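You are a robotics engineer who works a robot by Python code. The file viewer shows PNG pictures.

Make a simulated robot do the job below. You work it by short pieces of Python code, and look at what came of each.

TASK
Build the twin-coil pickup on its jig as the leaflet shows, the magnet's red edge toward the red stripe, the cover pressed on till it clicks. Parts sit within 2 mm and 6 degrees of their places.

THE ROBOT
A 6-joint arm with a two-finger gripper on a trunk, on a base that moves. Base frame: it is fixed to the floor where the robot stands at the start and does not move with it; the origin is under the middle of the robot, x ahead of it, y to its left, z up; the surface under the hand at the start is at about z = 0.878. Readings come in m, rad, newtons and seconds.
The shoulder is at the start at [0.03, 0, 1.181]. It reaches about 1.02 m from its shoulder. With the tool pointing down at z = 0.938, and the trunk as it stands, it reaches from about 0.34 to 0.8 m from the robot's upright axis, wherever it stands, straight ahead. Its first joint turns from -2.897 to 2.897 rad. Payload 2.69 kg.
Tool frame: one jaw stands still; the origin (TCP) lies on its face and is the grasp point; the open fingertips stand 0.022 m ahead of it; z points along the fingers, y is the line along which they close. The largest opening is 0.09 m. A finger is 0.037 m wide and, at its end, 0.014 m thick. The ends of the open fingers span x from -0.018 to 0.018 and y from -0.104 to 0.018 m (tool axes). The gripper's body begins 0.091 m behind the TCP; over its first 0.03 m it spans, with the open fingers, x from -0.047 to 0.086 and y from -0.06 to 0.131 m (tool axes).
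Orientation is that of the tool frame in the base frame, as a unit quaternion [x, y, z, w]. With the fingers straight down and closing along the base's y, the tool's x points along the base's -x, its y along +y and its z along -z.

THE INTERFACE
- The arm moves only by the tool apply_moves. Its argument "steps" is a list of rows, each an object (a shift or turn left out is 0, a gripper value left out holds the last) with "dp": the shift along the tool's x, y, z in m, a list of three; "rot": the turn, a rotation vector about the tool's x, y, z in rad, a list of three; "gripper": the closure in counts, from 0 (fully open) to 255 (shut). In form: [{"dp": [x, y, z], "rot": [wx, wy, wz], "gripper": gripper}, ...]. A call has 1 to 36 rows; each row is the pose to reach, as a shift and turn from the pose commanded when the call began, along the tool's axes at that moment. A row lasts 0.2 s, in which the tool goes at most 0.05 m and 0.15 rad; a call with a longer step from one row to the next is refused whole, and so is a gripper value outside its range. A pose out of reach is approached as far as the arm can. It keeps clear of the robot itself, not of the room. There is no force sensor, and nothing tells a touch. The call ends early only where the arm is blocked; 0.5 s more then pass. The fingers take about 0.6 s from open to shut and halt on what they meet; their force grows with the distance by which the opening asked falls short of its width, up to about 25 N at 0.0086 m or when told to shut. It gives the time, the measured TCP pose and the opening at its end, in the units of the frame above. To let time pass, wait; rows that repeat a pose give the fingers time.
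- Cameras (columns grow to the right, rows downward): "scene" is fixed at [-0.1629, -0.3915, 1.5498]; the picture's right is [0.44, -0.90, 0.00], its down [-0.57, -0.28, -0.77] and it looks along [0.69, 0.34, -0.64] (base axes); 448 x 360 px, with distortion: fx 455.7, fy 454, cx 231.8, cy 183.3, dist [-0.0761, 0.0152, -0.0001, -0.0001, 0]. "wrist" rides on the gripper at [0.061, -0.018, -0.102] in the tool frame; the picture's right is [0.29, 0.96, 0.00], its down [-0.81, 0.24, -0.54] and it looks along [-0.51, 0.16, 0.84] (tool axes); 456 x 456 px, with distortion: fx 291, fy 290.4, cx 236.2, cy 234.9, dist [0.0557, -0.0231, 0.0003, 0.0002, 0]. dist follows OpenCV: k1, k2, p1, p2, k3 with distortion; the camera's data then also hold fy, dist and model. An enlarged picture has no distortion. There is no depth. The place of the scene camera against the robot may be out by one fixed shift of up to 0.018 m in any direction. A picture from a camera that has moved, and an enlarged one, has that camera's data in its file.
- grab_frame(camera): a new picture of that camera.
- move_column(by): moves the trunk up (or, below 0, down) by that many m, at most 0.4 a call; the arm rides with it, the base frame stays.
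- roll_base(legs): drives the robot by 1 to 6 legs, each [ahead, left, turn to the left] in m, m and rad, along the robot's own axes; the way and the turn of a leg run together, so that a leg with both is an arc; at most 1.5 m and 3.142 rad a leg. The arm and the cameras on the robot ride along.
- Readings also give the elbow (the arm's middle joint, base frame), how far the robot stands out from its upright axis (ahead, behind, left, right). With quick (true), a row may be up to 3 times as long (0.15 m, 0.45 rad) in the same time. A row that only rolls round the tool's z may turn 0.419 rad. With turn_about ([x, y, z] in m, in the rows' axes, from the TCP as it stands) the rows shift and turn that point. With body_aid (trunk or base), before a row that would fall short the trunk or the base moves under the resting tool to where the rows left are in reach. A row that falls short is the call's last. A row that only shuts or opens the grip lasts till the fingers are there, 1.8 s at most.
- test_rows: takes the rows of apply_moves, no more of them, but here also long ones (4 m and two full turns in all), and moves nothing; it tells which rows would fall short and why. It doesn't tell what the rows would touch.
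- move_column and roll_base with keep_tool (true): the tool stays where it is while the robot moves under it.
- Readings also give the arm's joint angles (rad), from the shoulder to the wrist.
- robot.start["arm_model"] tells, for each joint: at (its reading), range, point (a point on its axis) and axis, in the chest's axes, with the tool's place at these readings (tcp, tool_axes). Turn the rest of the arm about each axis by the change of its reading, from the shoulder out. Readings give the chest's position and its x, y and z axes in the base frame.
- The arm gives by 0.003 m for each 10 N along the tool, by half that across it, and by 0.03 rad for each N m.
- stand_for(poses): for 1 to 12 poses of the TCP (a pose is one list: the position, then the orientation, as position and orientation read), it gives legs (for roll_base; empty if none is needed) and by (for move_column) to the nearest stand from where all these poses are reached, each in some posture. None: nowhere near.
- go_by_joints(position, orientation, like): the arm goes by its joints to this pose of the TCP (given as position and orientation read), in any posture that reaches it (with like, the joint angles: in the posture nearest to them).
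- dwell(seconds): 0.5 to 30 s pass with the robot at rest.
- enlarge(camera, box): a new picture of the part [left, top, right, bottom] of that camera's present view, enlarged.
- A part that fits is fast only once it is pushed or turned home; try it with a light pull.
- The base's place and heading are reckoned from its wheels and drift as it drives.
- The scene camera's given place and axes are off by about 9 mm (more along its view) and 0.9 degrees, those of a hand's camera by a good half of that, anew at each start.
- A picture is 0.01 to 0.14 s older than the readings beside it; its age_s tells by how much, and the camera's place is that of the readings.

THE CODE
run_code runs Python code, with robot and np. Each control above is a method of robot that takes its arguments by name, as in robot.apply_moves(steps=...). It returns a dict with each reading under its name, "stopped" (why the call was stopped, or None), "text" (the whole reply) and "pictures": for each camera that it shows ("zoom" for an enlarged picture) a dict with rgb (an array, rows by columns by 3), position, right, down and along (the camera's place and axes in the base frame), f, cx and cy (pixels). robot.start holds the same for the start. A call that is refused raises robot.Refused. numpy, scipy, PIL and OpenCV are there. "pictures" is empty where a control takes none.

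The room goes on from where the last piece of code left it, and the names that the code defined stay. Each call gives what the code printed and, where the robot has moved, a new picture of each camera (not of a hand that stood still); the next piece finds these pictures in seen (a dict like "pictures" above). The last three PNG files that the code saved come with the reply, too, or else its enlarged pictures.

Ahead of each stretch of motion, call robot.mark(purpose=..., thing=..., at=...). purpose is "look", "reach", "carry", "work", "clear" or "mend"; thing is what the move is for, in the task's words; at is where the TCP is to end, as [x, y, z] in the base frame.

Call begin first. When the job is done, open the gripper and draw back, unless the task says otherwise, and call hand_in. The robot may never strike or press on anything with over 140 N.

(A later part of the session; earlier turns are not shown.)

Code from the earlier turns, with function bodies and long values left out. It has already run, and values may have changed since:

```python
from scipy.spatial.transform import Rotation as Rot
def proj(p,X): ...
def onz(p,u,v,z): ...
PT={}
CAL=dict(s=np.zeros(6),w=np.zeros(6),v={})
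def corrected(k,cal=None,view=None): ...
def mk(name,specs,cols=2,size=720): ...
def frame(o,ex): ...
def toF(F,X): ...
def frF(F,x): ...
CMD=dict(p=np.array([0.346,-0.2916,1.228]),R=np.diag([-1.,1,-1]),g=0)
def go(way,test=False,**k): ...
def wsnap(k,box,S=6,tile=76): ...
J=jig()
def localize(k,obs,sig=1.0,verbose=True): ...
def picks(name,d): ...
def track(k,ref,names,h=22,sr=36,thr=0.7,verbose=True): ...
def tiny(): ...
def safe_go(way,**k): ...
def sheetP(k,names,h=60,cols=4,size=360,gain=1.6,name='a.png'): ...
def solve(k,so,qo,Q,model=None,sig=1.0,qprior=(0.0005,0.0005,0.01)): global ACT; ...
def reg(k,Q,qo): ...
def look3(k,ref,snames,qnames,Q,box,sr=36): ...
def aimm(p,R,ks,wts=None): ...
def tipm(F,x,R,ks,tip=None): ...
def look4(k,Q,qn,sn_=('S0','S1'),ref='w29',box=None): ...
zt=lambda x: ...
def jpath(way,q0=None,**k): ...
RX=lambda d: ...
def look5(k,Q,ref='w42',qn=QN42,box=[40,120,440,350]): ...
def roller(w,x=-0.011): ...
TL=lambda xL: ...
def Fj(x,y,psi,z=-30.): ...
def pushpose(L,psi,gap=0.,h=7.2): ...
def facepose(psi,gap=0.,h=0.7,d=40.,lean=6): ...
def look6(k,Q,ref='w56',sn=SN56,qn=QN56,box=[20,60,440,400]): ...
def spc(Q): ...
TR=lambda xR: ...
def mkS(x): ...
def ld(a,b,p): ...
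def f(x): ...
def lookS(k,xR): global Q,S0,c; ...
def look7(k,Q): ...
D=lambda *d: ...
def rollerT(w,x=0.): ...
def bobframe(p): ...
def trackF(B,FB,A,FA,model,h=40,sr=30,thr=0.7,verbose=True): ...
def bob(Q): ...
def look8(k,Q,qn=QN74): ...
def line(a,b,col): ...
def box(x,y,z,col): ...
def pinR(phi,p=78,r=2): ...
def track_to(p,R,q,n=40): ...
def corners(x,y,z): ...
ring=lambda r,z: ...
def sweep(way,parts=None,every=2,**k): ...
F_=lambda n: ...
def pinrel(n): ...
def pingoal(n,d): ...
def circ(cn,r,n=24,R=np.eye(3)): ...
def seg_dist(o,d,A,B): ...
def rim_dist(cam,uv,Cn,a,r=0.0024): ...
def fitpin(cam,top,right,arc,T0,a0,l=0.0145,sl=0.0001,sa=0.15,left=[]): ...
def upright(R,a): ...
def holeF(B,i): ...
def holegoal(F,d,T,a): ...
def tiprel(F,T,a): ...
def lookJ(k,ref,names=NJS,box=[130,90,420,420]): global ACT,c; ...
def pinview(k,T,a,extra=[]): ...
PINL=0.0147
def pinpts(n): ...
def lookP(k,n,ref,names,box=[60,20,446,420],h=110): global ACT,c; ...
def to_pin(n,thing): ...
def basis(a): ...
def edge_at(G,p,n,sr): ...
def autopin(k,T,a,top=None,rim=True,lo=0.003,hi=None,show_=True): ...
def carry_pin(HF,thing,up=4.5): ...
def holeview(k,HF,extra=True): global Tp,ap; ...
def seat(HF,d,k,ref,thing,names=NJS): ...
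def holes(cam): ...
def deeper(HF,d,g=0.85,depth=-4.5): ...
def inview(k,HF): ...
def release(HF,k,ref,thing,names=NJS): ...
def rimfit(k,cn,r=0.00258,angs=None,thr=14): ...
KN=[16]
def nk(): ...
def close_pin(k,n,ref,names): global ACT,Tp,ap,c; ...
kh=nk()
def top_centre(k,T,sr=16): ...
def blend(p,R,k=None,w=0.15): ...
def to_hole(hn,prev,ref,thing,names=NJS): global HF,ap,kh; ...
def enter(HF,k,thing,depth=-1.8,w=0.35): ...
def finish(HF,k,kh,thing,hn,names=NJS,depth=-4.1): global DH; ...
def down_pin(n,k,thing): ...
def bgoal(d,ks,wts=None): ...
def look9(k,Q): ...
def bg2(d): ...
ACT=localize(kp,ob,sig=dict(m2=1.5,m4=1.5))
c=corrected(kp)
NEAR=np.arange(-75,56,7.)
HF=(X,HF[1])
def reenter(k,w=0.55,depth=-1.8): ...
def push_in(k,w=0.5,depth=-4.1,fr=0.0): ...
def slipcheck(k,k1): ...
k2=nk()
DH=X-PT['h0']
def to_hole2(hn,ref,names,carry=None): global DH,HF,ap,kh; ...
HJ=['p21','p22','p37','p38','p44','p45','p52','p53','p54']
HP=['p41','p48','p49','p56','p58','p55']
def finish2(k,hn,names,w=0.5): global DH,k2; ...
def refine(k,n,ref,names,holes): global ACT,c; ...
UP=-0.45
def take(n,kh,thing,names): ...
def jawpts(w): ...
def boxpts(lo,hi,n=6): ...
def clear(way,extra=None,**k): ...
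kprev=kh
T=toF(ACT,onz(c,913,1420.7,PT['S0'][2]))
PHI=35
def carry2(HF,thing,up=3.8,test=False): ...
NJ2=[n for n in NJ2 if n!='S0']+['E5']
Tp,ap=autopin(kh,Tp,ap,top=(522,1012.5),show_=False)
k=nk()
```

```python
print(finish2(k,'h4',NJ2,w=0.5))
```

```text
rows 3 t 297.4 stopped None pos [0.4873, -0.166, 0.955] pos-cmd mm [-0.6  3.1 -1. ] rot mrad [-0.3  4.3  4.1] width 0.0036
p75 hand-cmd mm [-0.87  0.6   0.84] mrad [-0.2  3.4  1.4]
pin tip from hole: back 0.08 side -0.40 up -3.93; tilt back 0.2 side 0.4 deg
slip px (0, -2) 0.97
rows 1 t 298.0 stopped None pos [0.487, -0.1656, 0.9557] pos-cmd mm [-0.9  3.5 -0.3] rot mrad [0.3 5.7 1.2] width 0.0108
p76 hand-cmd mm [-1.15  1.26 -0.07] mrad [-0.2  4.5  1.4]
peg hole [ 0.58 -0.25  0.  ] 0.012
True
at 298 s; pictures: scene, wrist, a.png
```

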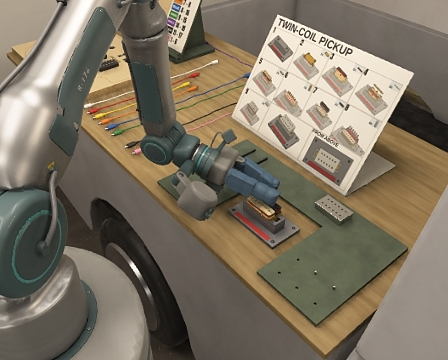

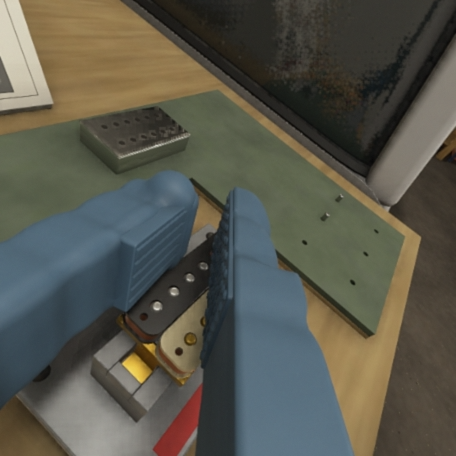

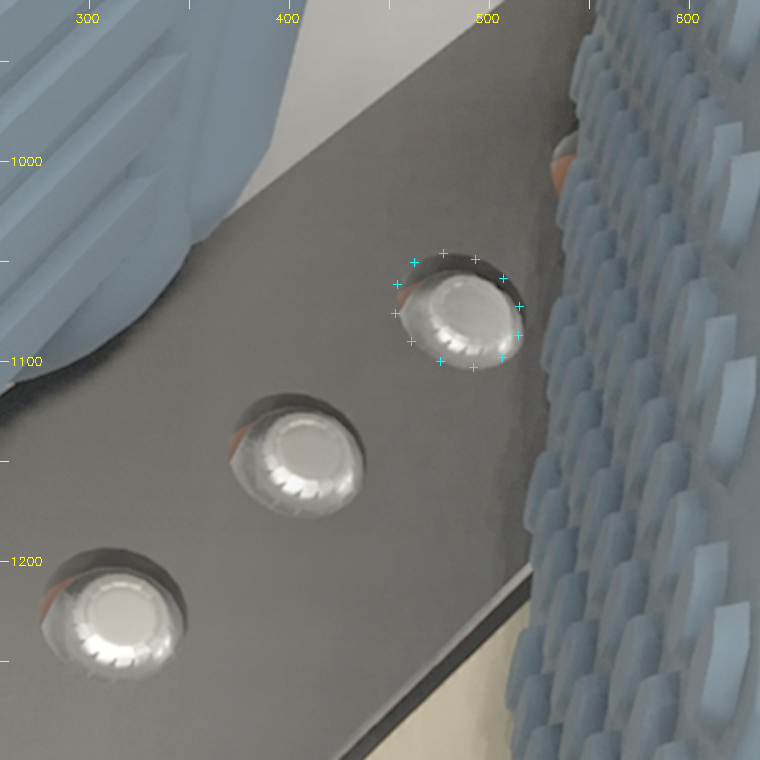

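```python
kprev=kh; HIST=HP
def down_pin(n,k,thing):
    way=[(*blend(*pingoal(n,[-0.2,1.1,1.8]),k,0.3),None,0.003),(*blend(*pingoal(n,[-0.2,0.15,UP]),k,0.3),None,0.0015)]
    robot.mark(purpose='reach',thing=thing,at=[float(x) for x in way[-1][0]]); go(way)
def pinway(n):
    pc,Rc=blend(*pingoal(n,[0,2.4,6]))
    up=CMD['p']+[0,0,0.008]; over=pc+[0,0,0.024]; mid=up+0.6*(over-up); mid[2]=up[2]-0.002
    return [(up,None,None,0.008),(mid,Rc,None,0.035),(over,Rc,None,0.025),(pc,Rc,None,0.009)]
way=pinway('S1'); clear(way+[(*blend(*pingoal('S1',[0.2,0.05,UP])),None,0.003)]); jpath(way); tiny()
```

```text
jaw [10, 12, 11, 15, 23, 24, 24, 26, 24, 18, 16, 15, 14, 13]
fixed [7, 10, 9, 21, 40, 57, 70, 69, 63, 57, 53, 51, 49, 48]
body [53, 54, 40, 27, 26, 21, 18, 20, 18, 16, 16, 15, 14, 13]
box [51, 51, 35, 22, 29, 35, 42, 37, 31, 26, 25, 24, 23, 22]
wrist [96, 97, 84, 64, 42, 42, 45, 47, 41, 35, 32, 30, 29, 28]
11 min [-0.13  0.9   2.07 -1.97  1.28 -0.26] max [ 0.24  1.03  2.34 -1.49  1.36  0.16] end [ 0.24  1.03  2.3  -1.97  1.36  0.16] largest step [0.09 0.03 0.09 0.12 0.02 0.12]
at 298 s; pictures: z.png
```

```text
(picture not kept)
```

```python
robot.mark(purpose='reach',thing='steel pin',at=[float(x) for x in way[-1][0]]); safe_go(way); kp=nk()
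NS=['m3','m4','tc','S2','E5']
d=lookP(kp,'S1','p70',NS)
d=refine(kp,'S1','p70',NS,['E0'])
```

```text
rows 11 t 300.7 stopped None pos [0.3873, -0.3052, 0.9163] pos-cmd mm [2.7 1.6 0.9] rot mrad [0.8 1.1 0.2] width 0.0108
loc [-0.23 -1.69  0.19  4.42 -5.54  2.06] res {'m3': 5.7, 'm4': 0.4, 'tc': 12.4, 'E5': 0.6}
p77 hand-cmd mm [ 1.11 -1.16 -0.36] mrad [ 4.9 -6.1  2.4]
pinch point from pin top: back -0.67, to fixed side 0.58, up 5.35 turn deg [-0.38 -0.27  0.26]
E0 [-0.56 -0.48  0.  ] 0.017
loc [ 0.43 -1.16  0.43  1.6  -0.5  -1.09] res {'m3': 3.2, 'm4': 1.2, 'tc': 17.8, 'E5': 1.6, 'S1': 6.5, 'E0': 2.1}
p77 hand-cmd mm [ 1.76 -0.64 -0.11] mrad [ 2.1 -1.  -0.8]
pinch point from pin top: back -0.30, to fixed side -0.09, up 5.59 turn deg [-0.07 -0.16  0.08]
at 301 s; pictures: scene, wrist, a.png
```

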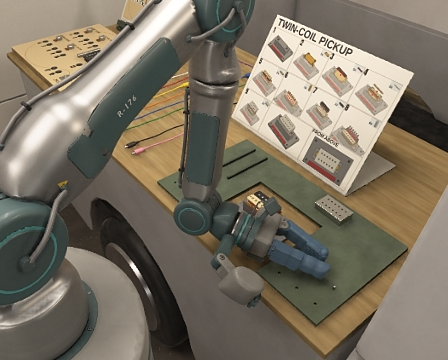

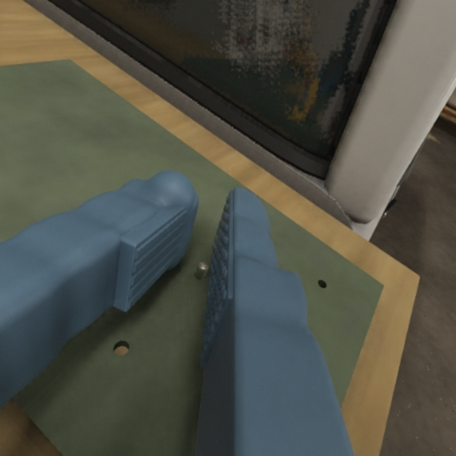

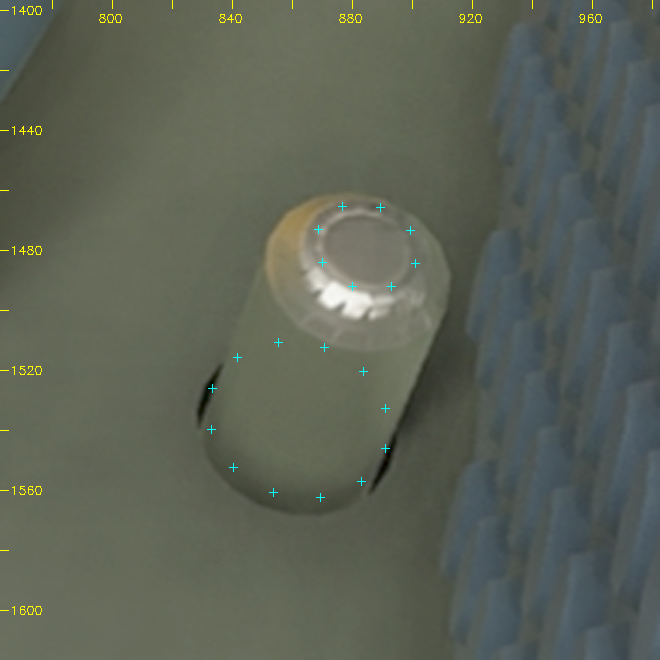

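```python
ob=track(kp,'p70',['m3','m4','E5'],verbose=False); ob.update(picks('a.png',dict(S1=(366,251))))
X,e=rimfit(kp,PT['E0'],r=0.00265); ob['E0']=proj(c,X)
ACT=localize(kp,ob); c=corrected(kp); pinrel('S1')
NS=['m3','m4','S1','E0','E5']
way=[(*blend(*pingoal('S1',[-0.2,2.0,4.2]),kp,0.45),None,0.002),(*blend(*pingoal('S1',[-0.2,1.2,1.5]),kp,0.45),None,0.003),(*blend(*pingoal('S1',[-0.2,0.3,UP]),kp,0.4),None,0.0015)]
robot.mark(purpose='reach',thing='steel pin',at=[float(x) for x in way[-1][0]]); go(way)
k=nk(); d=lookP(k,'S1',kp,NS)
```

```text
loc [ 0.46 -1.13  0.46 -0.45  1.67 -1.02] res {'m3': 0.6, 'm4': 0.9, 'E5': 0.3, 'S1': 1.5, 'E0': 1.6}
p77 hand-cmd mm [ 1.78 -0.6  -0.08] mrad [ 0.   1.1 -0.7]
pinch point from pin top: back -0.29, to fixed side -0.09, up 5.61 turn deg [ 0.08 -0.07  0.08]
rows 4 t 301.5 stopped None pos [0.3865, -0.3042, 0.9085] pos-cmd mm [ 0.9  2.5 -0.6] rot mrad [ 2.2  3.  -0. ] width 0.0108
loc [ 0.56 -1.21  1.27  0.26  1.47  0.8 ] res {'m3': 0.3, 'm4': 0.3, 'S1': 0.8, 'E0': 0.7, 'E5': 0.3}
p78 hand-cmd mm [-0.29 -0.08  0.32] mrad [ 2.5  1.8 -0.3]
pinch point from pin top: back 0.56, to fixed side 0.75, up -0.29 turn deg [ 0.06 -0.19  0.07]
at 302 s; pictures: scene, wrist, a.png
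```

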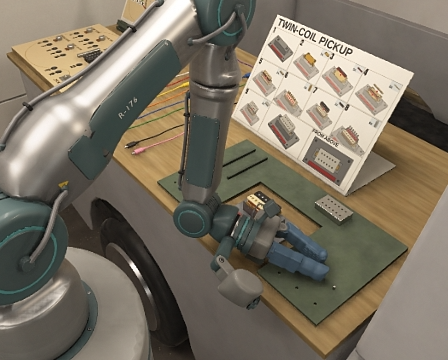

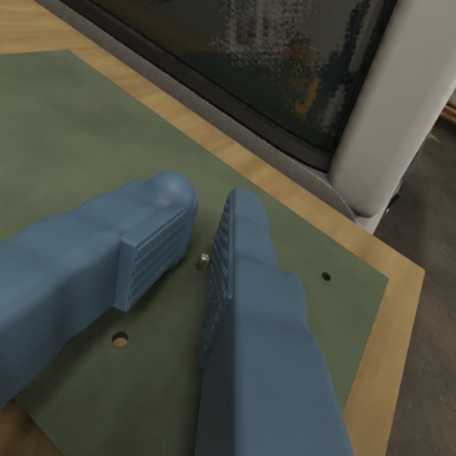

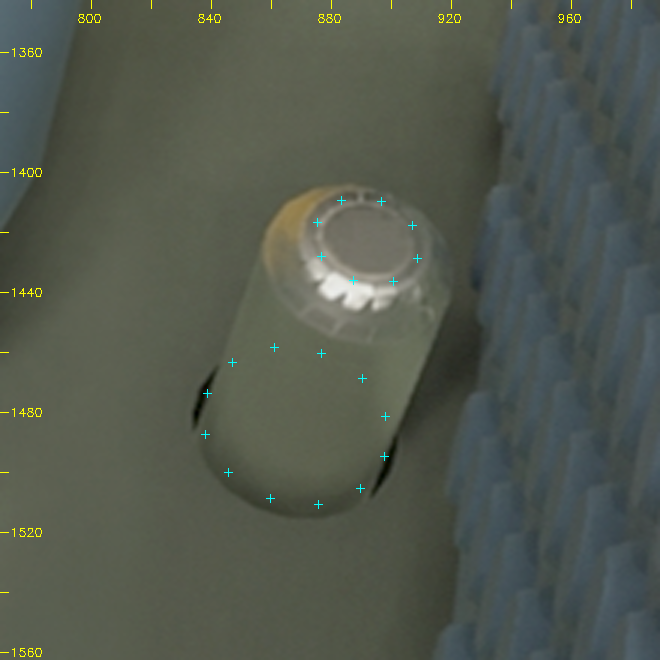

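```python
HP.append(k)
go([(*blend(*pingoal('S1',[-0.45,0.3,-0.5]),k,0.7),None,0.001)])
k=nk(); d=lookP(k,'S1',kp,NS)
if -1.2<d[0]<0.35 and -0.8<d[1]<1.2 and d[2]<0.05: close_pin(nk(),'S1',k,NS); print('closed',KN)
```

```text
rows 2 t 302.2 stopped None pos [0.3869, -0.3046, 0.9083] pos-cmd mm [ 0.5  2.7 -0.6] rot mrad [4.3 3.9 0.7] width 0.0108
loc [ 0.27  0.09  0.79  1.32  1.59 -0.42] res {'m3': 0.6, 'm4': 0.6, 'S1': 1.1, 'E0': 1.2, 'E5': 0.3}
p79 hand-cmd mm [-0.51  0.32 -0.31] mrad [3.8 2.6 0.3]
pinch point from pin top: back 0.19, to fixed side 0.28, up -1.13 turn deg [ 0.06 -0.15  0.07]
rows 1 t 303.0 stopped None pos [0.387, -0.3059, 0.9092] pos-cmd mm [0.6 1.4 0.3] rot mrad [-4.7  2.2  1.7] width 0.0044
p80 hand-cmd mm [-0.27  0.14 -0.32] mrad [-3.6 -0.3  0.4]
pinch point from pin top: back -0.12, to fixed side 0.06, up -1.14 turn deg [-0.02  0.3   0.07]
pin res [-0.1 -0.1 -0.3 -0.  -0.  -0.1 -0.1  0.2  0.1  0.  -0. ] top [-10.44  -1.8    2.17] tilt side -2.2 along -0.0 deg
closed [80]
at 303 s; pictures: scene, wrist, a.png
```

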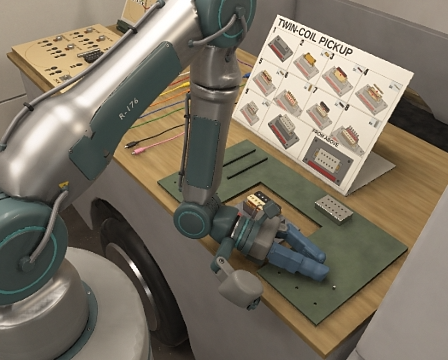

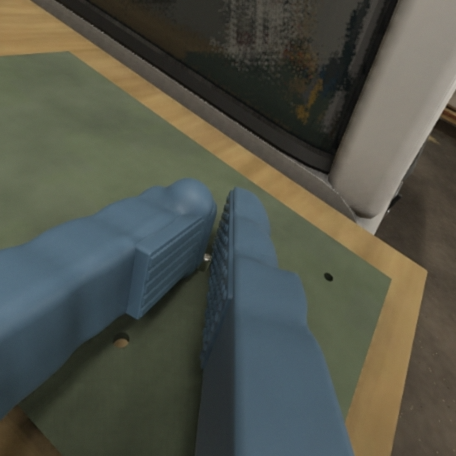

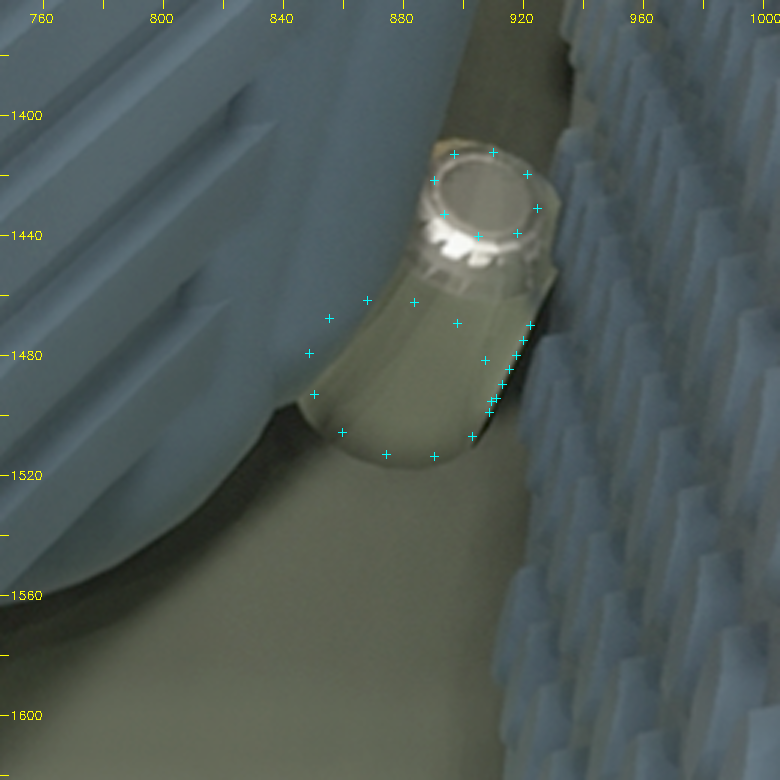

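```python
HIST=HJ; NJ2=[n for n in NJ2 if n not in('S1','tc')]+['E0']
carry2((PT['h5']+DH,HF[1]),'',test=True)
d=to_hole2('h5',kprev,NJ2,carry=carry2)
```

```text
jaw [14, 14, 16, 22, 27, 34, 31, 23, 18, 16, 14, 12]
fixed [49, 50, 53, 63, 73, 59, 42, 27, 17, 14, 11, 9]
body [14, 14, 14, 15, 21, 32, 36, 35, 39, 43, 45, 46]
box [23, 23, 23, 31, 46, 35, 30, 24, 27, 35, 40, 42]
wrist [28, 29, 31, 43, 44, 44, 48, 68, 82, 86, 88, 88]
pin [100, 100, 100, 99, 96, 78, 58, 30, 9, 7, 4, 2]
12 min [-0.11  0.87  2.1  -1.97  1.29 -0.18] max [ 0.24  1.05  2.33 -1.53  1.37  0.17] end [-0.11  0.92  2.1  -1.53  1.29 -0.18] largest step [0.08 0.05 0.06 0.09 0.02 0.07]
rows 12 t 305.7 stopped None pos [0.4839, -0.1783, 0.9641] pos-cmd mm [1.2 1.3 0.9] rot mrad [-0.1  3.1 -0.2] width 0.0044
p81 hand-cmd mm [-0.26 -0.44  0.85] mrad [-0.5  0.3 -3.7]
peg hole [2.65 0.85 0.  ] 0.0 hole [0.48 0.06 0.  ] 0.029
pin res [ 3.7  0.6  0.6  0.6  0.6  0.3  0.2  0.2 -0.1  1.7 -0.1 -0.1 -0.1 -0.1 -0.1 -0.1 -0.1  0. ] top [-10.43  -1.52   2.19] tilt side -4.0 along 0.0 deg
pin tip from hole: back -1.35 side -0.86 up 3.94; tilt back -0.1 side -1.7 deg
at 306 s; pictures: scene, wrist, a.png
```

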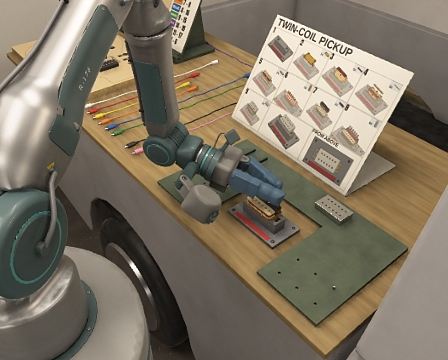

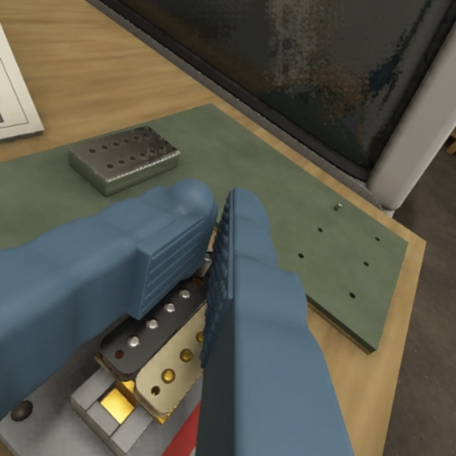

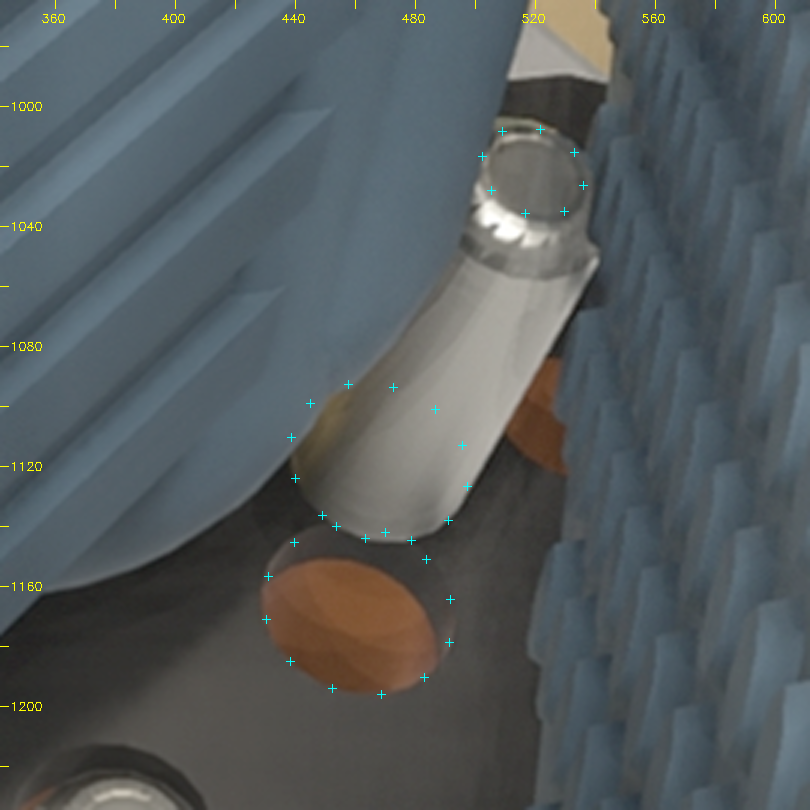

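```python
def finish2(k,hn,names,w=0.5):
    global DH,k2
    HJ.append(k); push_in(k,w); k1=nk(); lookJ(k1,kh,names); d=tiprel(HF,Tp,ap); s=slipcheck(k,k1); HJ.append(k1)
    if d[2]>-2.8 or np.hypot(*s)>8: inview(k1,HF); return False
    k2=nk(); release(HF,k2,kh,'steel pin',names); DH=HF[0]-PT[hn]+HF[1]@np.array([0.5*d[0],0.5*d[1],0])/1e3
    mk('a.png',[(k2,*proj(c,HF[0]+J[1][:,0]*0.005),190,proj(c,circ(PT[hn]+DH,0.00258,12)),2.2)],cols=1,size=760); return True
enter(HF,kh,'steel pin',w=0.4); k=nk(); lookJ(k,kh,NJ2); d=tiprel(HF,Tp,ap); inview(k,HF)
```

```text
rows 5 t 307.1 stopped None pos [0.4831, -0.1762, 0.9576] pos-cmd mm [ 0.4  2.8 -0. ] rot mrad [ 0.7 -4.1 -1.7] width 0.0044
p82 hand-cmd mm [-0.44  0.48  0.77] mrad [ 2.  -5.4 -3.8]
pin tip from hole: back 0.24 side -0.36 up -1.80; tilt back 0.1 side -0.3 deg
at 307 s; pictures: scene, wrist, a.png
```

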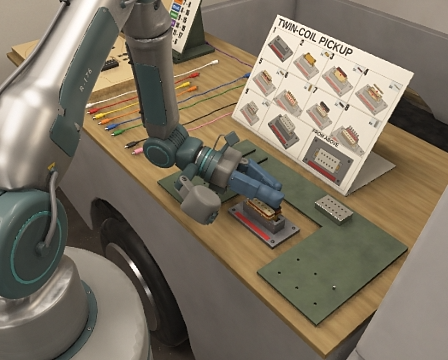

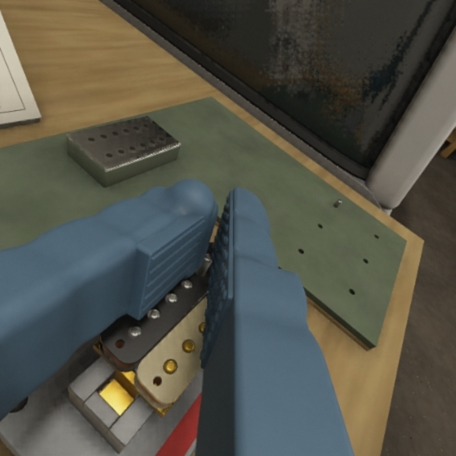

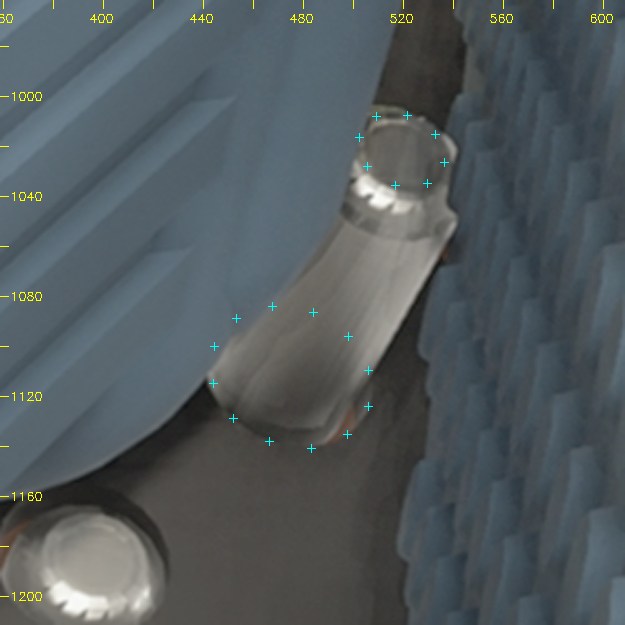

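```python
print(finish2(k,'h5',NJ2,w=0.4))
```

```text
rows 2 t 307.8 stopped None pos [0.4826, -0.1765, 0.955] pos-cmd mm [-0.2  2.9 -0.3] rot mrad [-2.1  2.7 -3.4] width 0.0044
p83 hand-cmd mm [-0.12  1.01  0.33] mrad [-2.3  2.5 -3.3]
pin tip from hole: back 0.25 side -0.50 up -4.51; tilt back -0.1 side 0.3 deg
slip px (0, 0) 0.99
rows 1 t 308.6 stopped None pos [0.4825, -0.1762, 0.9548] pos-cmd mm [-0.3  3.2 -0.5] rot mrad [-4.2  4.6 -3. ] width 0.0105
p84 hand-cmd mm [-0.15  0.44 -0.23] mrad [-1.9  3.3 -4. ]
True
at 309 s; pictures: scene, wrist, a.png
```

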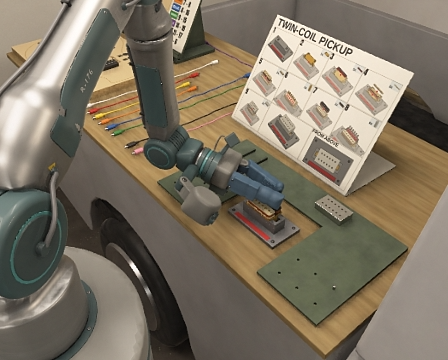

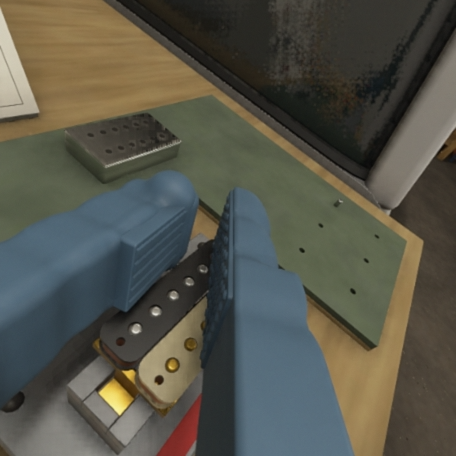

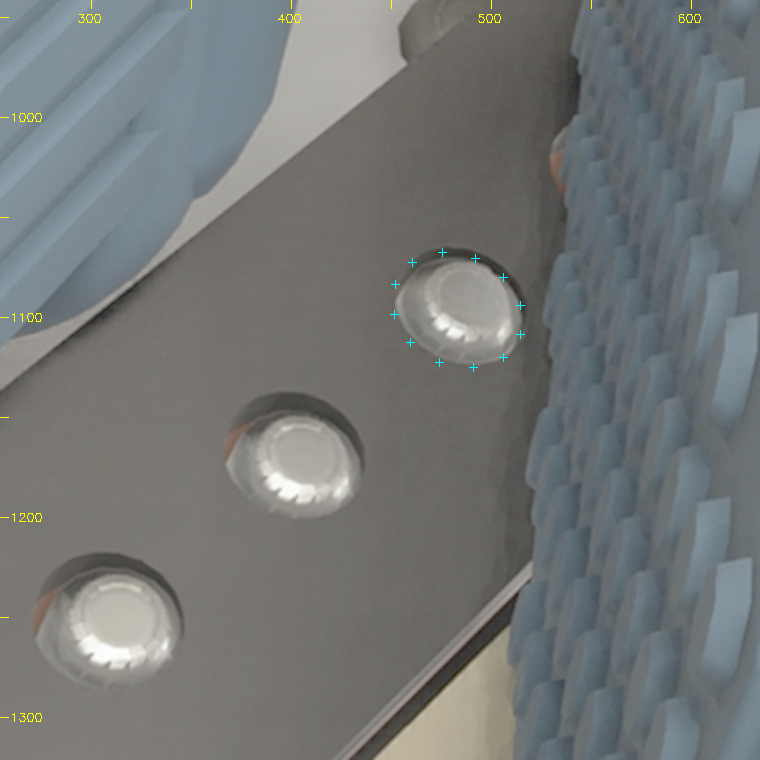

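```python
kprev=kh; HIST=HP
way=pinway('S2'); clear(way+[(*blend(*pingoal('S2',[0.2,0.05,UP])),None,0.003)])
robot.mark(purpose='reach',thing='steel pin',at=[float(x) for x in way[-1][0]]); safe_go(way); kp=nk()
NS=['m3','m4','E5']
d=lookP(kp,'S2','p78',NS)
d=refine(kp,'S2','p78',NS,['E1'])
```

```text
jaw [9, 11, 11, 17, 25, 31, 42, 60, 65, 58, 50, 46, 44, 42, 42]
fixed [7, 9, 9, 22, 45, 65, 84, 93, 96, 91, 86, 84, 82, 81, 80]
body [44, 45, 35, 25, 25, 24, 31, 41, 45, 42, 38, 32, 29, 27, 26]
box [41, 41, 27, 19, 26, 36, 49, 57, 59, 54, 50, 49, 48, 46, 45]
wrist [86, 88, 78, 56, 35, 39, 43, 47, 49, 41, 35, 32, 30, 29, 28]
rows 13 t 311.7 stopped None pos [0.3682, -0.3457, 0.9143] pos-cmd mm [ 2.1  2.2 -1. ] rot mrad [-2.5 -2.8 -0. ] width 0.0105
loc [-1.26 -0.55  1.37 -0.04  0.49  0.19] res {'m3': 0.1}
p85 hand-cmd mm [-0.36  0.17 -1.06] mrad [-2.8 -2.1  1.2]
pinch point from pin top: back 0.77, to fixed side 1.90, up 4.64 turn deg [-0.08  0.14  0.18]
E1 [-0.16 -0.35  0.  ] 0.024
loc [-0.87 -0.24  1.31  0.02  4.48  1.58] res {'m3': 1.0, 'S2': 4.6, 'E1': 1.0}
p85 hand-cmd mm [ 0.03  0.47 -1.11] mrad [-2.7  1.9  2.6]
pinch point from pin top: back 1.00, to fixed side 1.51, up 4.57 turn deg [0.14 0.1  0.26]
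at 312 s; pictures: scene, wrist, a.png
```

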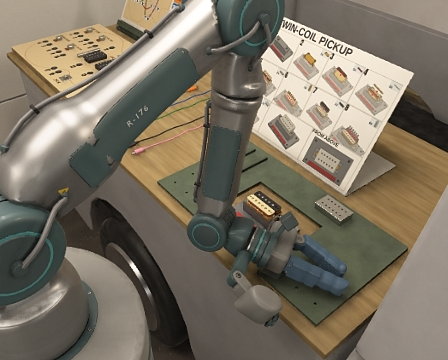

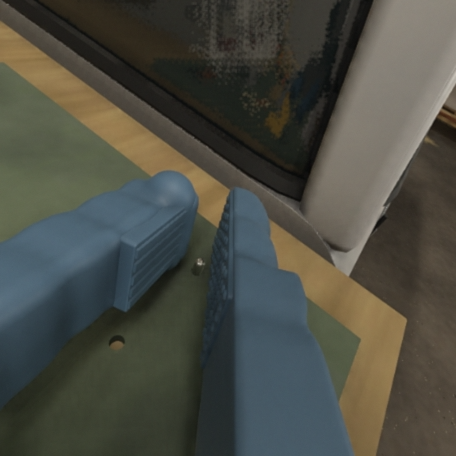

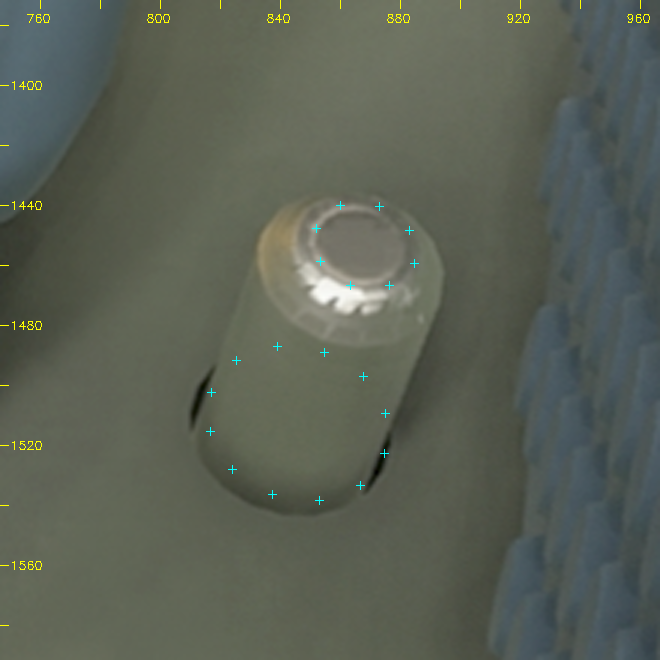

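```python
ob=track(kp,'p78',['m3'],verbose=False); ob.update(picks('a.png',dict(S2=(359,246))))
X,e=rimfit(kp,PT['E1'],r=0.00265); ob['E1']=proj(c,X)
ACT=localize(kp,ob); c=corrected(kp); pinrel('S2')
NS=['m3','S2','E1','tc']; UP=-0.3
way=[(*blend(*pingoal('S2',[-0.4,1.3,1.8]),kp,0.4),None,0.003),(*blend(*pingoal('S2',[-0.4,0.25,UP]),kp,0.4),None,0.0015)]
robot.mark(purpose='reach',thing='steel pin',at=[float(x) for x in way[-1][0]]); go(way)
k=nk(); d=lookP(k,'S2',kp,NS)
if Rot.from_matrix(ACT[1]@CMD['R'].T).magnitude()<0.014 and -1.3<d[0]<0.4 and -0.8<d[1]<1.2 and d[2]<0.05: close_pin(nk(),'S2',k,NS); print('closed',KN)
```

```text
loc [-1.03 -0.2   1.52 -0.1   1.61  2.02] res {'m3': 0.6, 'S2': 0.5, 'E1': 0.2}
p85 hand-cmd mm [-0.12  0.52 -0.91] mrad [-2.8 -0.9  3.1]
pinch point from pin top: back 1.07, to fixed side 1.62, up 4.78 turn deg [-0.02  0.14  0.29]
rows 4 t 312.8 stopped None pos [0.3678, -0.3476, 0.9084] pos-cmd mm [-0.3  0.8 -1.1] rot mrad [-1.2 -2.9  2. ] width 0.0105
loc [ 0.78 -0.66  0.83 -0.08 -0.83  1.31] res {'m3': 0.3, 'S2': 0.7, 'E1': 0.5, 'tc': 0.2}
p86 hand-cmd mm [-0.81 -0.69 -0.58] mrad [-1.8 -6.3  3.6]
pinch point from pin top: back -0.82, to fixed side 0.62, up -0.69 turn deg [-0.32  0.08  0.21]
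rows 1 t 313.5 stopped None pos [0.3675, -0.3479, 0.9089] pos-cmd mm [-0.6  0.5 -0.6] rot mrad [-0.4 -2.   3.1] width 0.0042
p87 hand-cmd mm [-0.96 -0.54 -0.03] mrad [ 0.4 -4.6  3.3]
pinch point from pin top: back -0.61, to fixed side 0.76, up -0.15 turn deg [-0.25 -0.06  0.19]
pin res [ 0.5  0.3  0.5  0.6  0.4  0.2 -0.1 -0.3 -0.7 -0.  -0. ] top [-11.49  -1.59   2.13] tilt side -6.8 along -0.0 deg
closed [87]
at 314 s; pictures: scene, wrist, a.png
```

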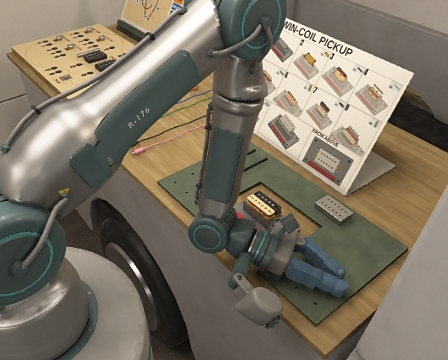

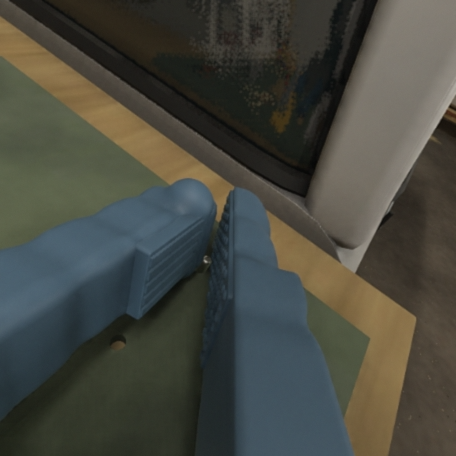

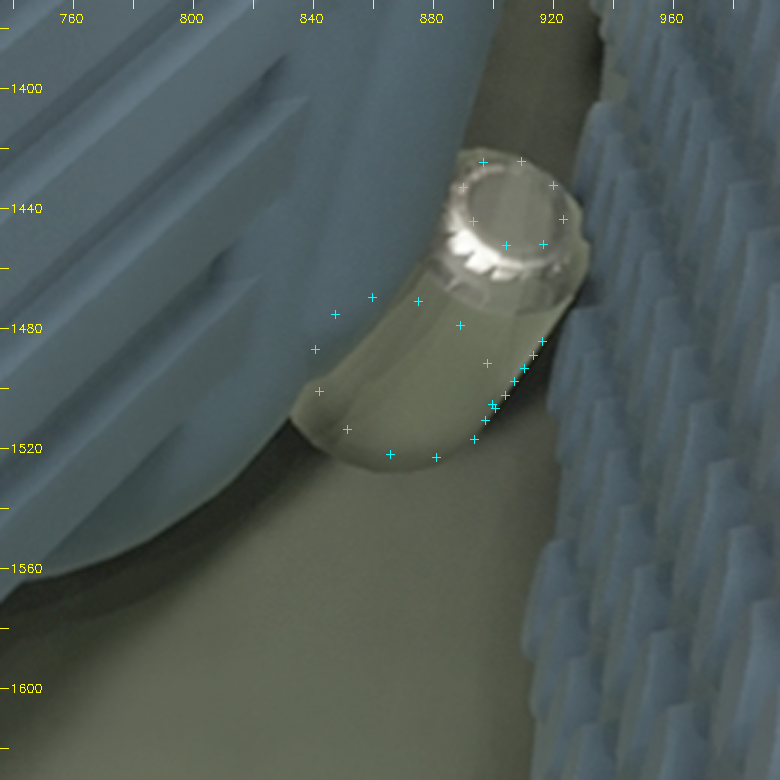

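```python
Tp,ap=autopin('p87',Tp,ap,(907.4,1441.5),rim=False,lo=0.004,hi=0.008,show_=False)
HIST=HJ; NJ2=[n for n in NJ2 if n!='S2']+['E1','st3','jLF','kLF']
d=to_hole2('h6',kprev,NJ2,carry=carry2)
```

```text
pin res [-0.  -0.  -0.2  0.   0.1  0.1  0.1  0.2 -0.3  0.  -0. ] top [-11.57  -1.5    1.87] tilt side -8.8 along -0.0 deg
rows 14 t 316.8 stopped None pos [0.4814, -0.1856, 0.9638] pos-cmd mm [ 1.8  3.3 -0.4] rot mrad [-1.9  0.  -1.2] width 0.0042
p88 hand-cmd mm [-0.16  0.59  0.61] mrad [-3.4 -1.5 -4.6]
Traceback (most recent call last):
  File "code273", line 3, in <module>
    d=to_hole2('h6',kprev,NJ2,carry=carry2)
  File "code249", line 7, in to_hole2
    X0,e0=rimfit(kh,PT['h0']+DH,r=0.00155,angs=NEAR); X,e=rimfit(kh,HF[0],angs=NEAR)
          ~~~~~~^^^^^^^^^^^^^^^^^^^^^^^^^^^^^^^^^^^^
  File "code193", line 13, in rimfit
    E=np.array(E); s=least_squares(lambda x:(np.linalg.norm(E[:,:2]-cn[:2]-x/1e3,axis=1)-r)*1e4,[0,0],loss='cauchy'); cn[:2]+=s.x/1e3
                     ~~~~~~~~~~~~~^^^^^^^^^^^^^^^^^^^^^^^^^^^^^^^^^^^^^^^^^^^^^^^^^^^^^^^^^^^^^^^^^^^^^^^^^^^^^^^^^^
  File "code193", line 13, in <lambda>
    E=np.array(E); s=least_squares(lambda x:(np.linalg.norm(E[:,:2]-cn[:2]-x/1e3,axis=1)-r)*1e4,[0,0],loss='cauchy'); cn[:2]+=s.x/1e3
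                                                            ~^^^^^^
IndexError: too many indices for array: array is 1-dimensional, but 2 were indexed
at 317 s; pictures: scene, wrist, 5705_zoom.png, 5706_zoom.png, 5707_zoom.png
```

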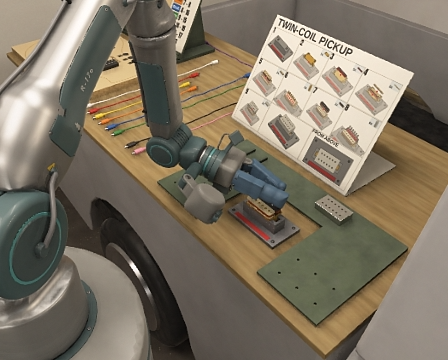

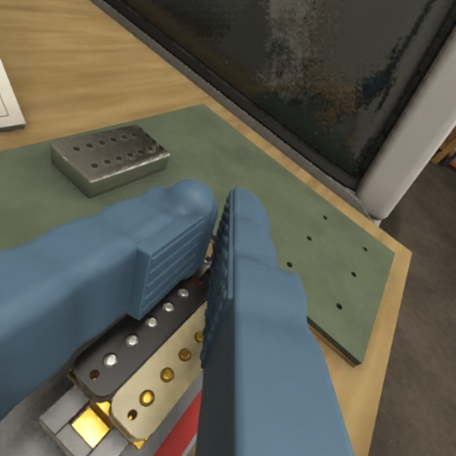

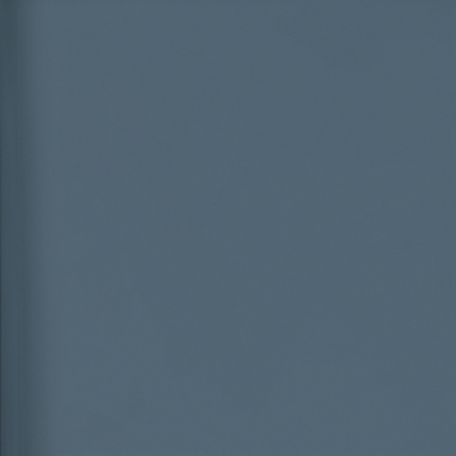

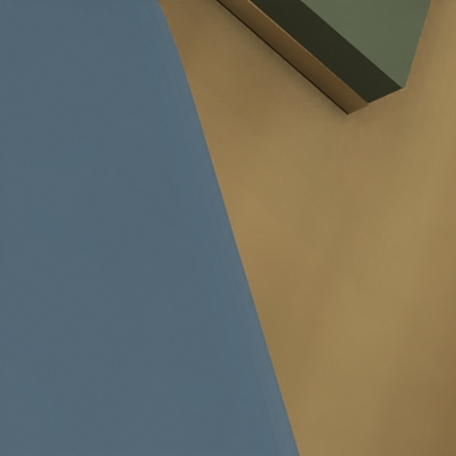

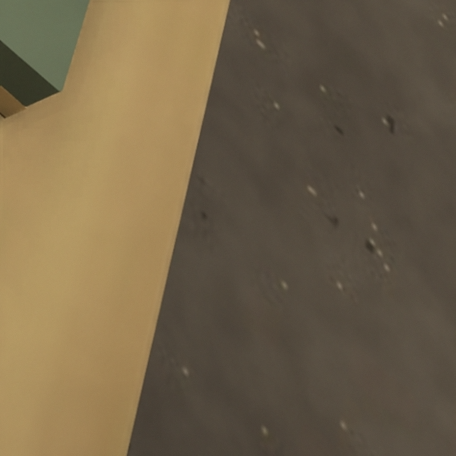

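```python
X,e=rimfit(kh,HF[0],angs=NEAR); print('hole',((X-PT['h6'])@J[1]*1e3).round(2),round(e,3),(DH@J[1]*1e3).round(2))
if e<0.04 and np.linalg.norm(X-HF[0])<0.0007: HF=(X,HF[1])
d=holeview(kh,HF)
```

```text
hole [0.49 0.02 0.  ] 0.016 [ 0.73 -0.08  0.  ]
pin res [ 0.7  0.7  3.5  0.5  0.2 -0.1 -0.4 -0.6 -0.9 -3.3 -4.5  1.4  0.7  0.2  0.3 -0.7  0.   0.3] top [-11.58  -1.44   1.83] tilt side -8.7 along 3.0 deg
pin tip from hole: back -0.98 side -1.49 up 3.66; tilt back -3.1 side -2.9 deg
at 317 s; pictures: a.png
```

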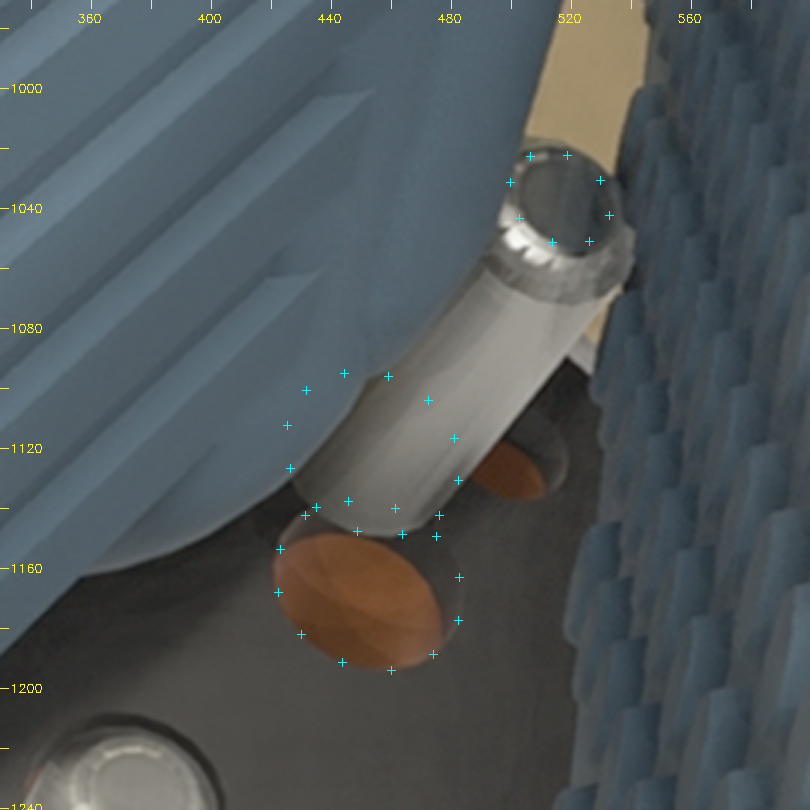

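```python
Tp,ap=autopin(kh,Tp,ap,top=(518.3,1037.5),show_=False); d=tiprel(HF,Tp,ap)
clear([(*blend(*holegoal(HF,[0,0,1.2],Tp,ap),kh,0.4),None,0.0015),(*blend(*holegoal(HF,[0,0,-4.1],Tp,ap),kh,0.4),None,0.0015)])
enter(HF,kh,'steel pin',w=0.4); k=nk(); lookJ(k,kh,NJ2); d=tiprel(HF,Tp,ap); inview(k,HF)
```

```text
pin res [-0.1 -0.   2.8 -0.7 -0.3 -0.4 -0.2 -0.3 -0.4 -4.5 -5.5  1.   0.5  0.1  0.4 -0.3  0.   0.3] top [-11.59  -1.29   1.82] tilt side -9.8 along 2.9 deg
pin tip from hole: back -0.95 side -1.60 up 3.68; tilt back -3.1 side -4.0 deg
jaw [11, 10, 8, 7, 6, 5, 4]
fixed [9, 8, 7, 5, 4, 3, 2]
body [39, 39, 39, 38, 37, 36, 36]
box [34, 34, 34, 33, 33, 33, 32]
wrist [83, 85, 85, 84, 83, 82, 81]
rows 5 t 317.9 stopped None pos [0.4808, -0.1869, 0.9582] pos-cmd mm [ 0.5  2.5 -0.3] rot mrad [-4.  -3.7 -0.2] width 0.0042
p89 hand-cmd mm [-0.48  1.   -0.82] mrad [-3.5 -5.3 -2.5]
pin tip from hole: back 0.21 side -0.19 up -3.35; tilt back -0.1 side -0.2 deg
at 318 s; pictures: scene, wrist, a.png
```

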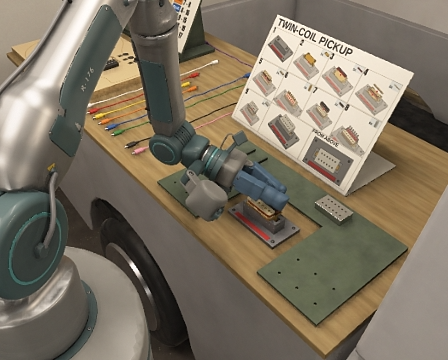

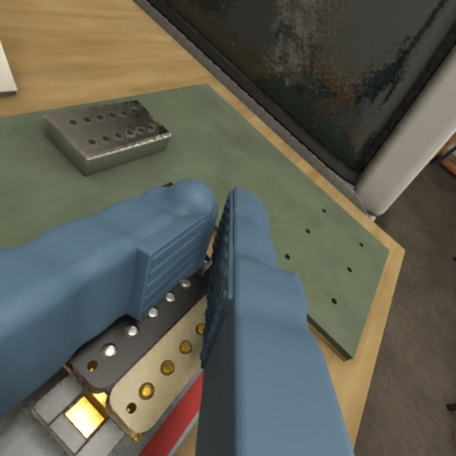

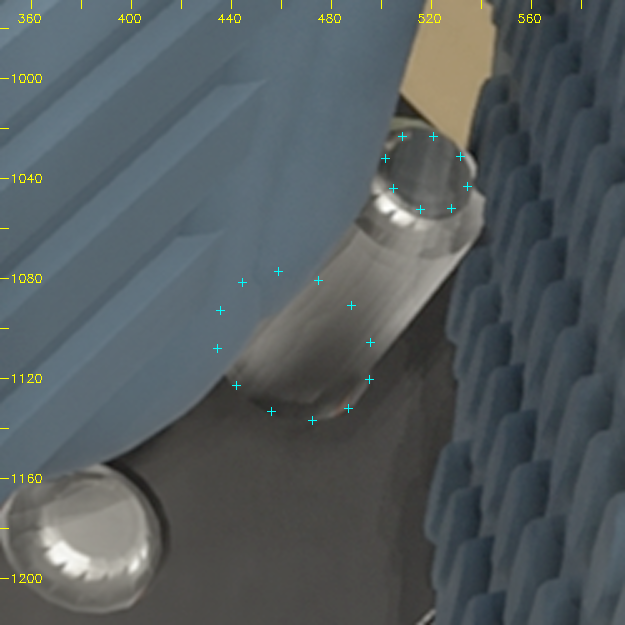

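```python
go([(*blend(*holegoal(HF,[0.1,-0.1,-4.2],Tp,ap),k,0.6),None,0.0015)])
k1=nk(); lookJ(k1,kh,NJ2); d=tiprel(HF,Tp,ap); s=slipcheck(k,k1)
if d[2]<-2.8 and np.hypot(*s)<8:
    k2=nk(); release(HF,k2,kh,'steel pin',NJ2)
    wsnap('p99',[20,60,420,456]); CAL['v']['p99']=CAL['v'][k2]; c9=corrected('p99')
    mk('a.png',[('p99',*proj(c9,frF(J,[0.012,0,0.015])),560,None,1.7)],cols=1,size=1120)
```

```text
rows 2 t 318.8 stopped None pos [0.4805, -0.1869, 0.9565] pos-cmd mm [ 0.1  2.6 -0.5] rot mrad [ 1.4 -1.5  0.6] width 0.0042
p90 hand-cmd mm [-1.14  1.32 -0.78] mrad [ 2.5 -2.9 -1.5]
pin tip from hole: back 0.73 side 0.35 up -4.79; tilt back 0.3 side -0.0 deg
slip px (0, 0) 0.83
rows 1 t 319.4 stopped None pos [0.4798, -0.1871, 0.957] pos-cmd mm [-0.6  2.4 -0. ] rot mrad [ 2.   1.5 -0.1] width 0.0108
p91 hand-cmd mm [-1.09  1.7  -0.12] mrad [ 0.7 -2.4 -1.5]
at 319 s; pictures: scene, wrist, a.png
```

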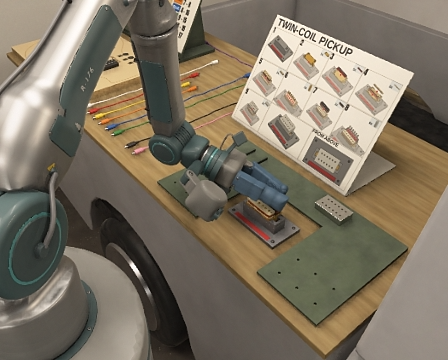

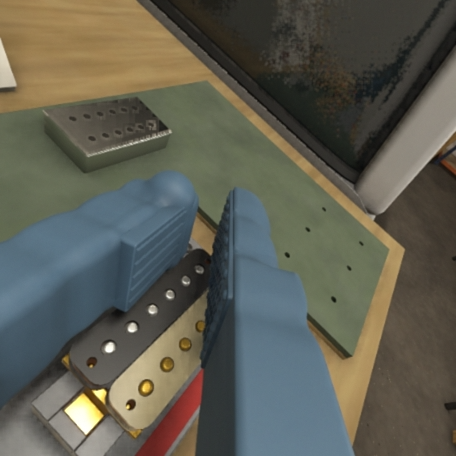

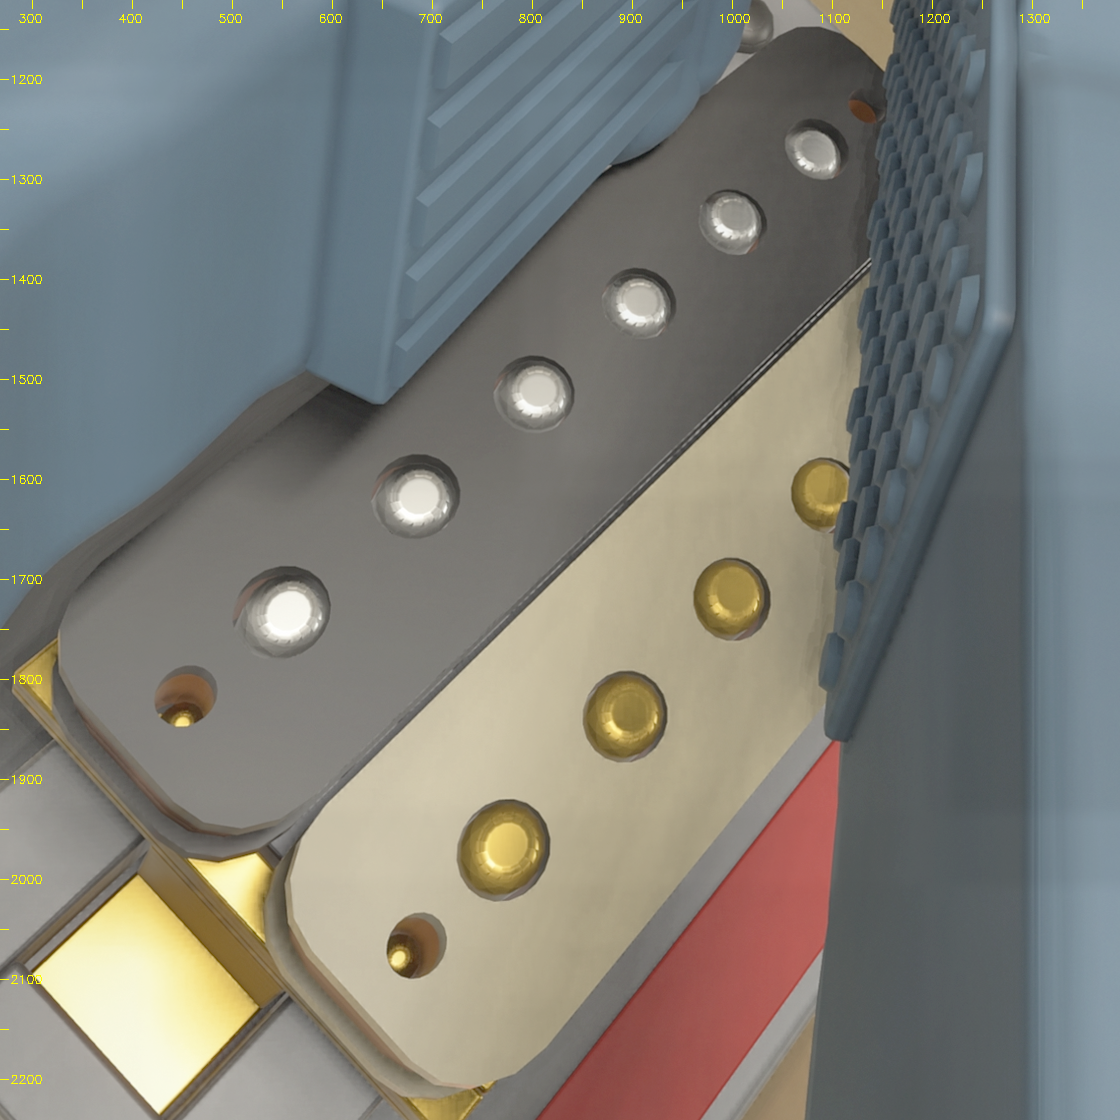

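```python
P=np.array([PT['cv%d'%i] for i in range(12)]); CV=frame(P.mean(0),P[0]-P[5]+P[6]-P[11]); print((toF(J,CV[0])*1e3).round(2),Rot.from_matrix(J[1].T@CV[1]).as_rotvec(degrees=True))
print((np.array([toF(CV,p) for p in P])*1e3).round(2))
c80=corrected('w80')
def cvc(a,b,h): return np.array([[sx*a,sy*b,z] for z in (0,-h) for sx,sy in ((1,1),(-1,1),(-1,-1),(1,-1))])/1e3
Xc=frF(CV,cvc(35.5,19.5,16.4))
sp=[('w80',*proj(c80,Xc[i]),45,proj(c80,Xc),1.7) for i in (0,1,3,4,5)]
sp+=[('p99',*proj(c9,Xc[i]),45,proj(c9,Xc),1.7) for i in (0,1,2,3,4,5,7)]
mk('a.png',sp,cols=4,size=400)
```

```text
[ -81.25 -128.49  -13.73] [ 0.      0.     -1.9048]
[[ 24.49   9.18   0.  ]
 [ 14.7    9.19   0.01]
 [  4.9    9.21  -0.  ]
 [ -4.9    9.22   0.  ]
 [-14.69   9.18   0.  ]
 [-24.5    9.17   0.  ]
 [ 24.48  -9.19  -0.  ]
 [ 14.71  -9.21  -0.01]
 [  4.91  -9.2   -0.01]
 [ -4.91  -9.16   0.  ]
 [-14.7   -9.22  -0.  ]
 [-24.5   -9.18  -0.  ]]
at 319 s; pictures: a.png
```

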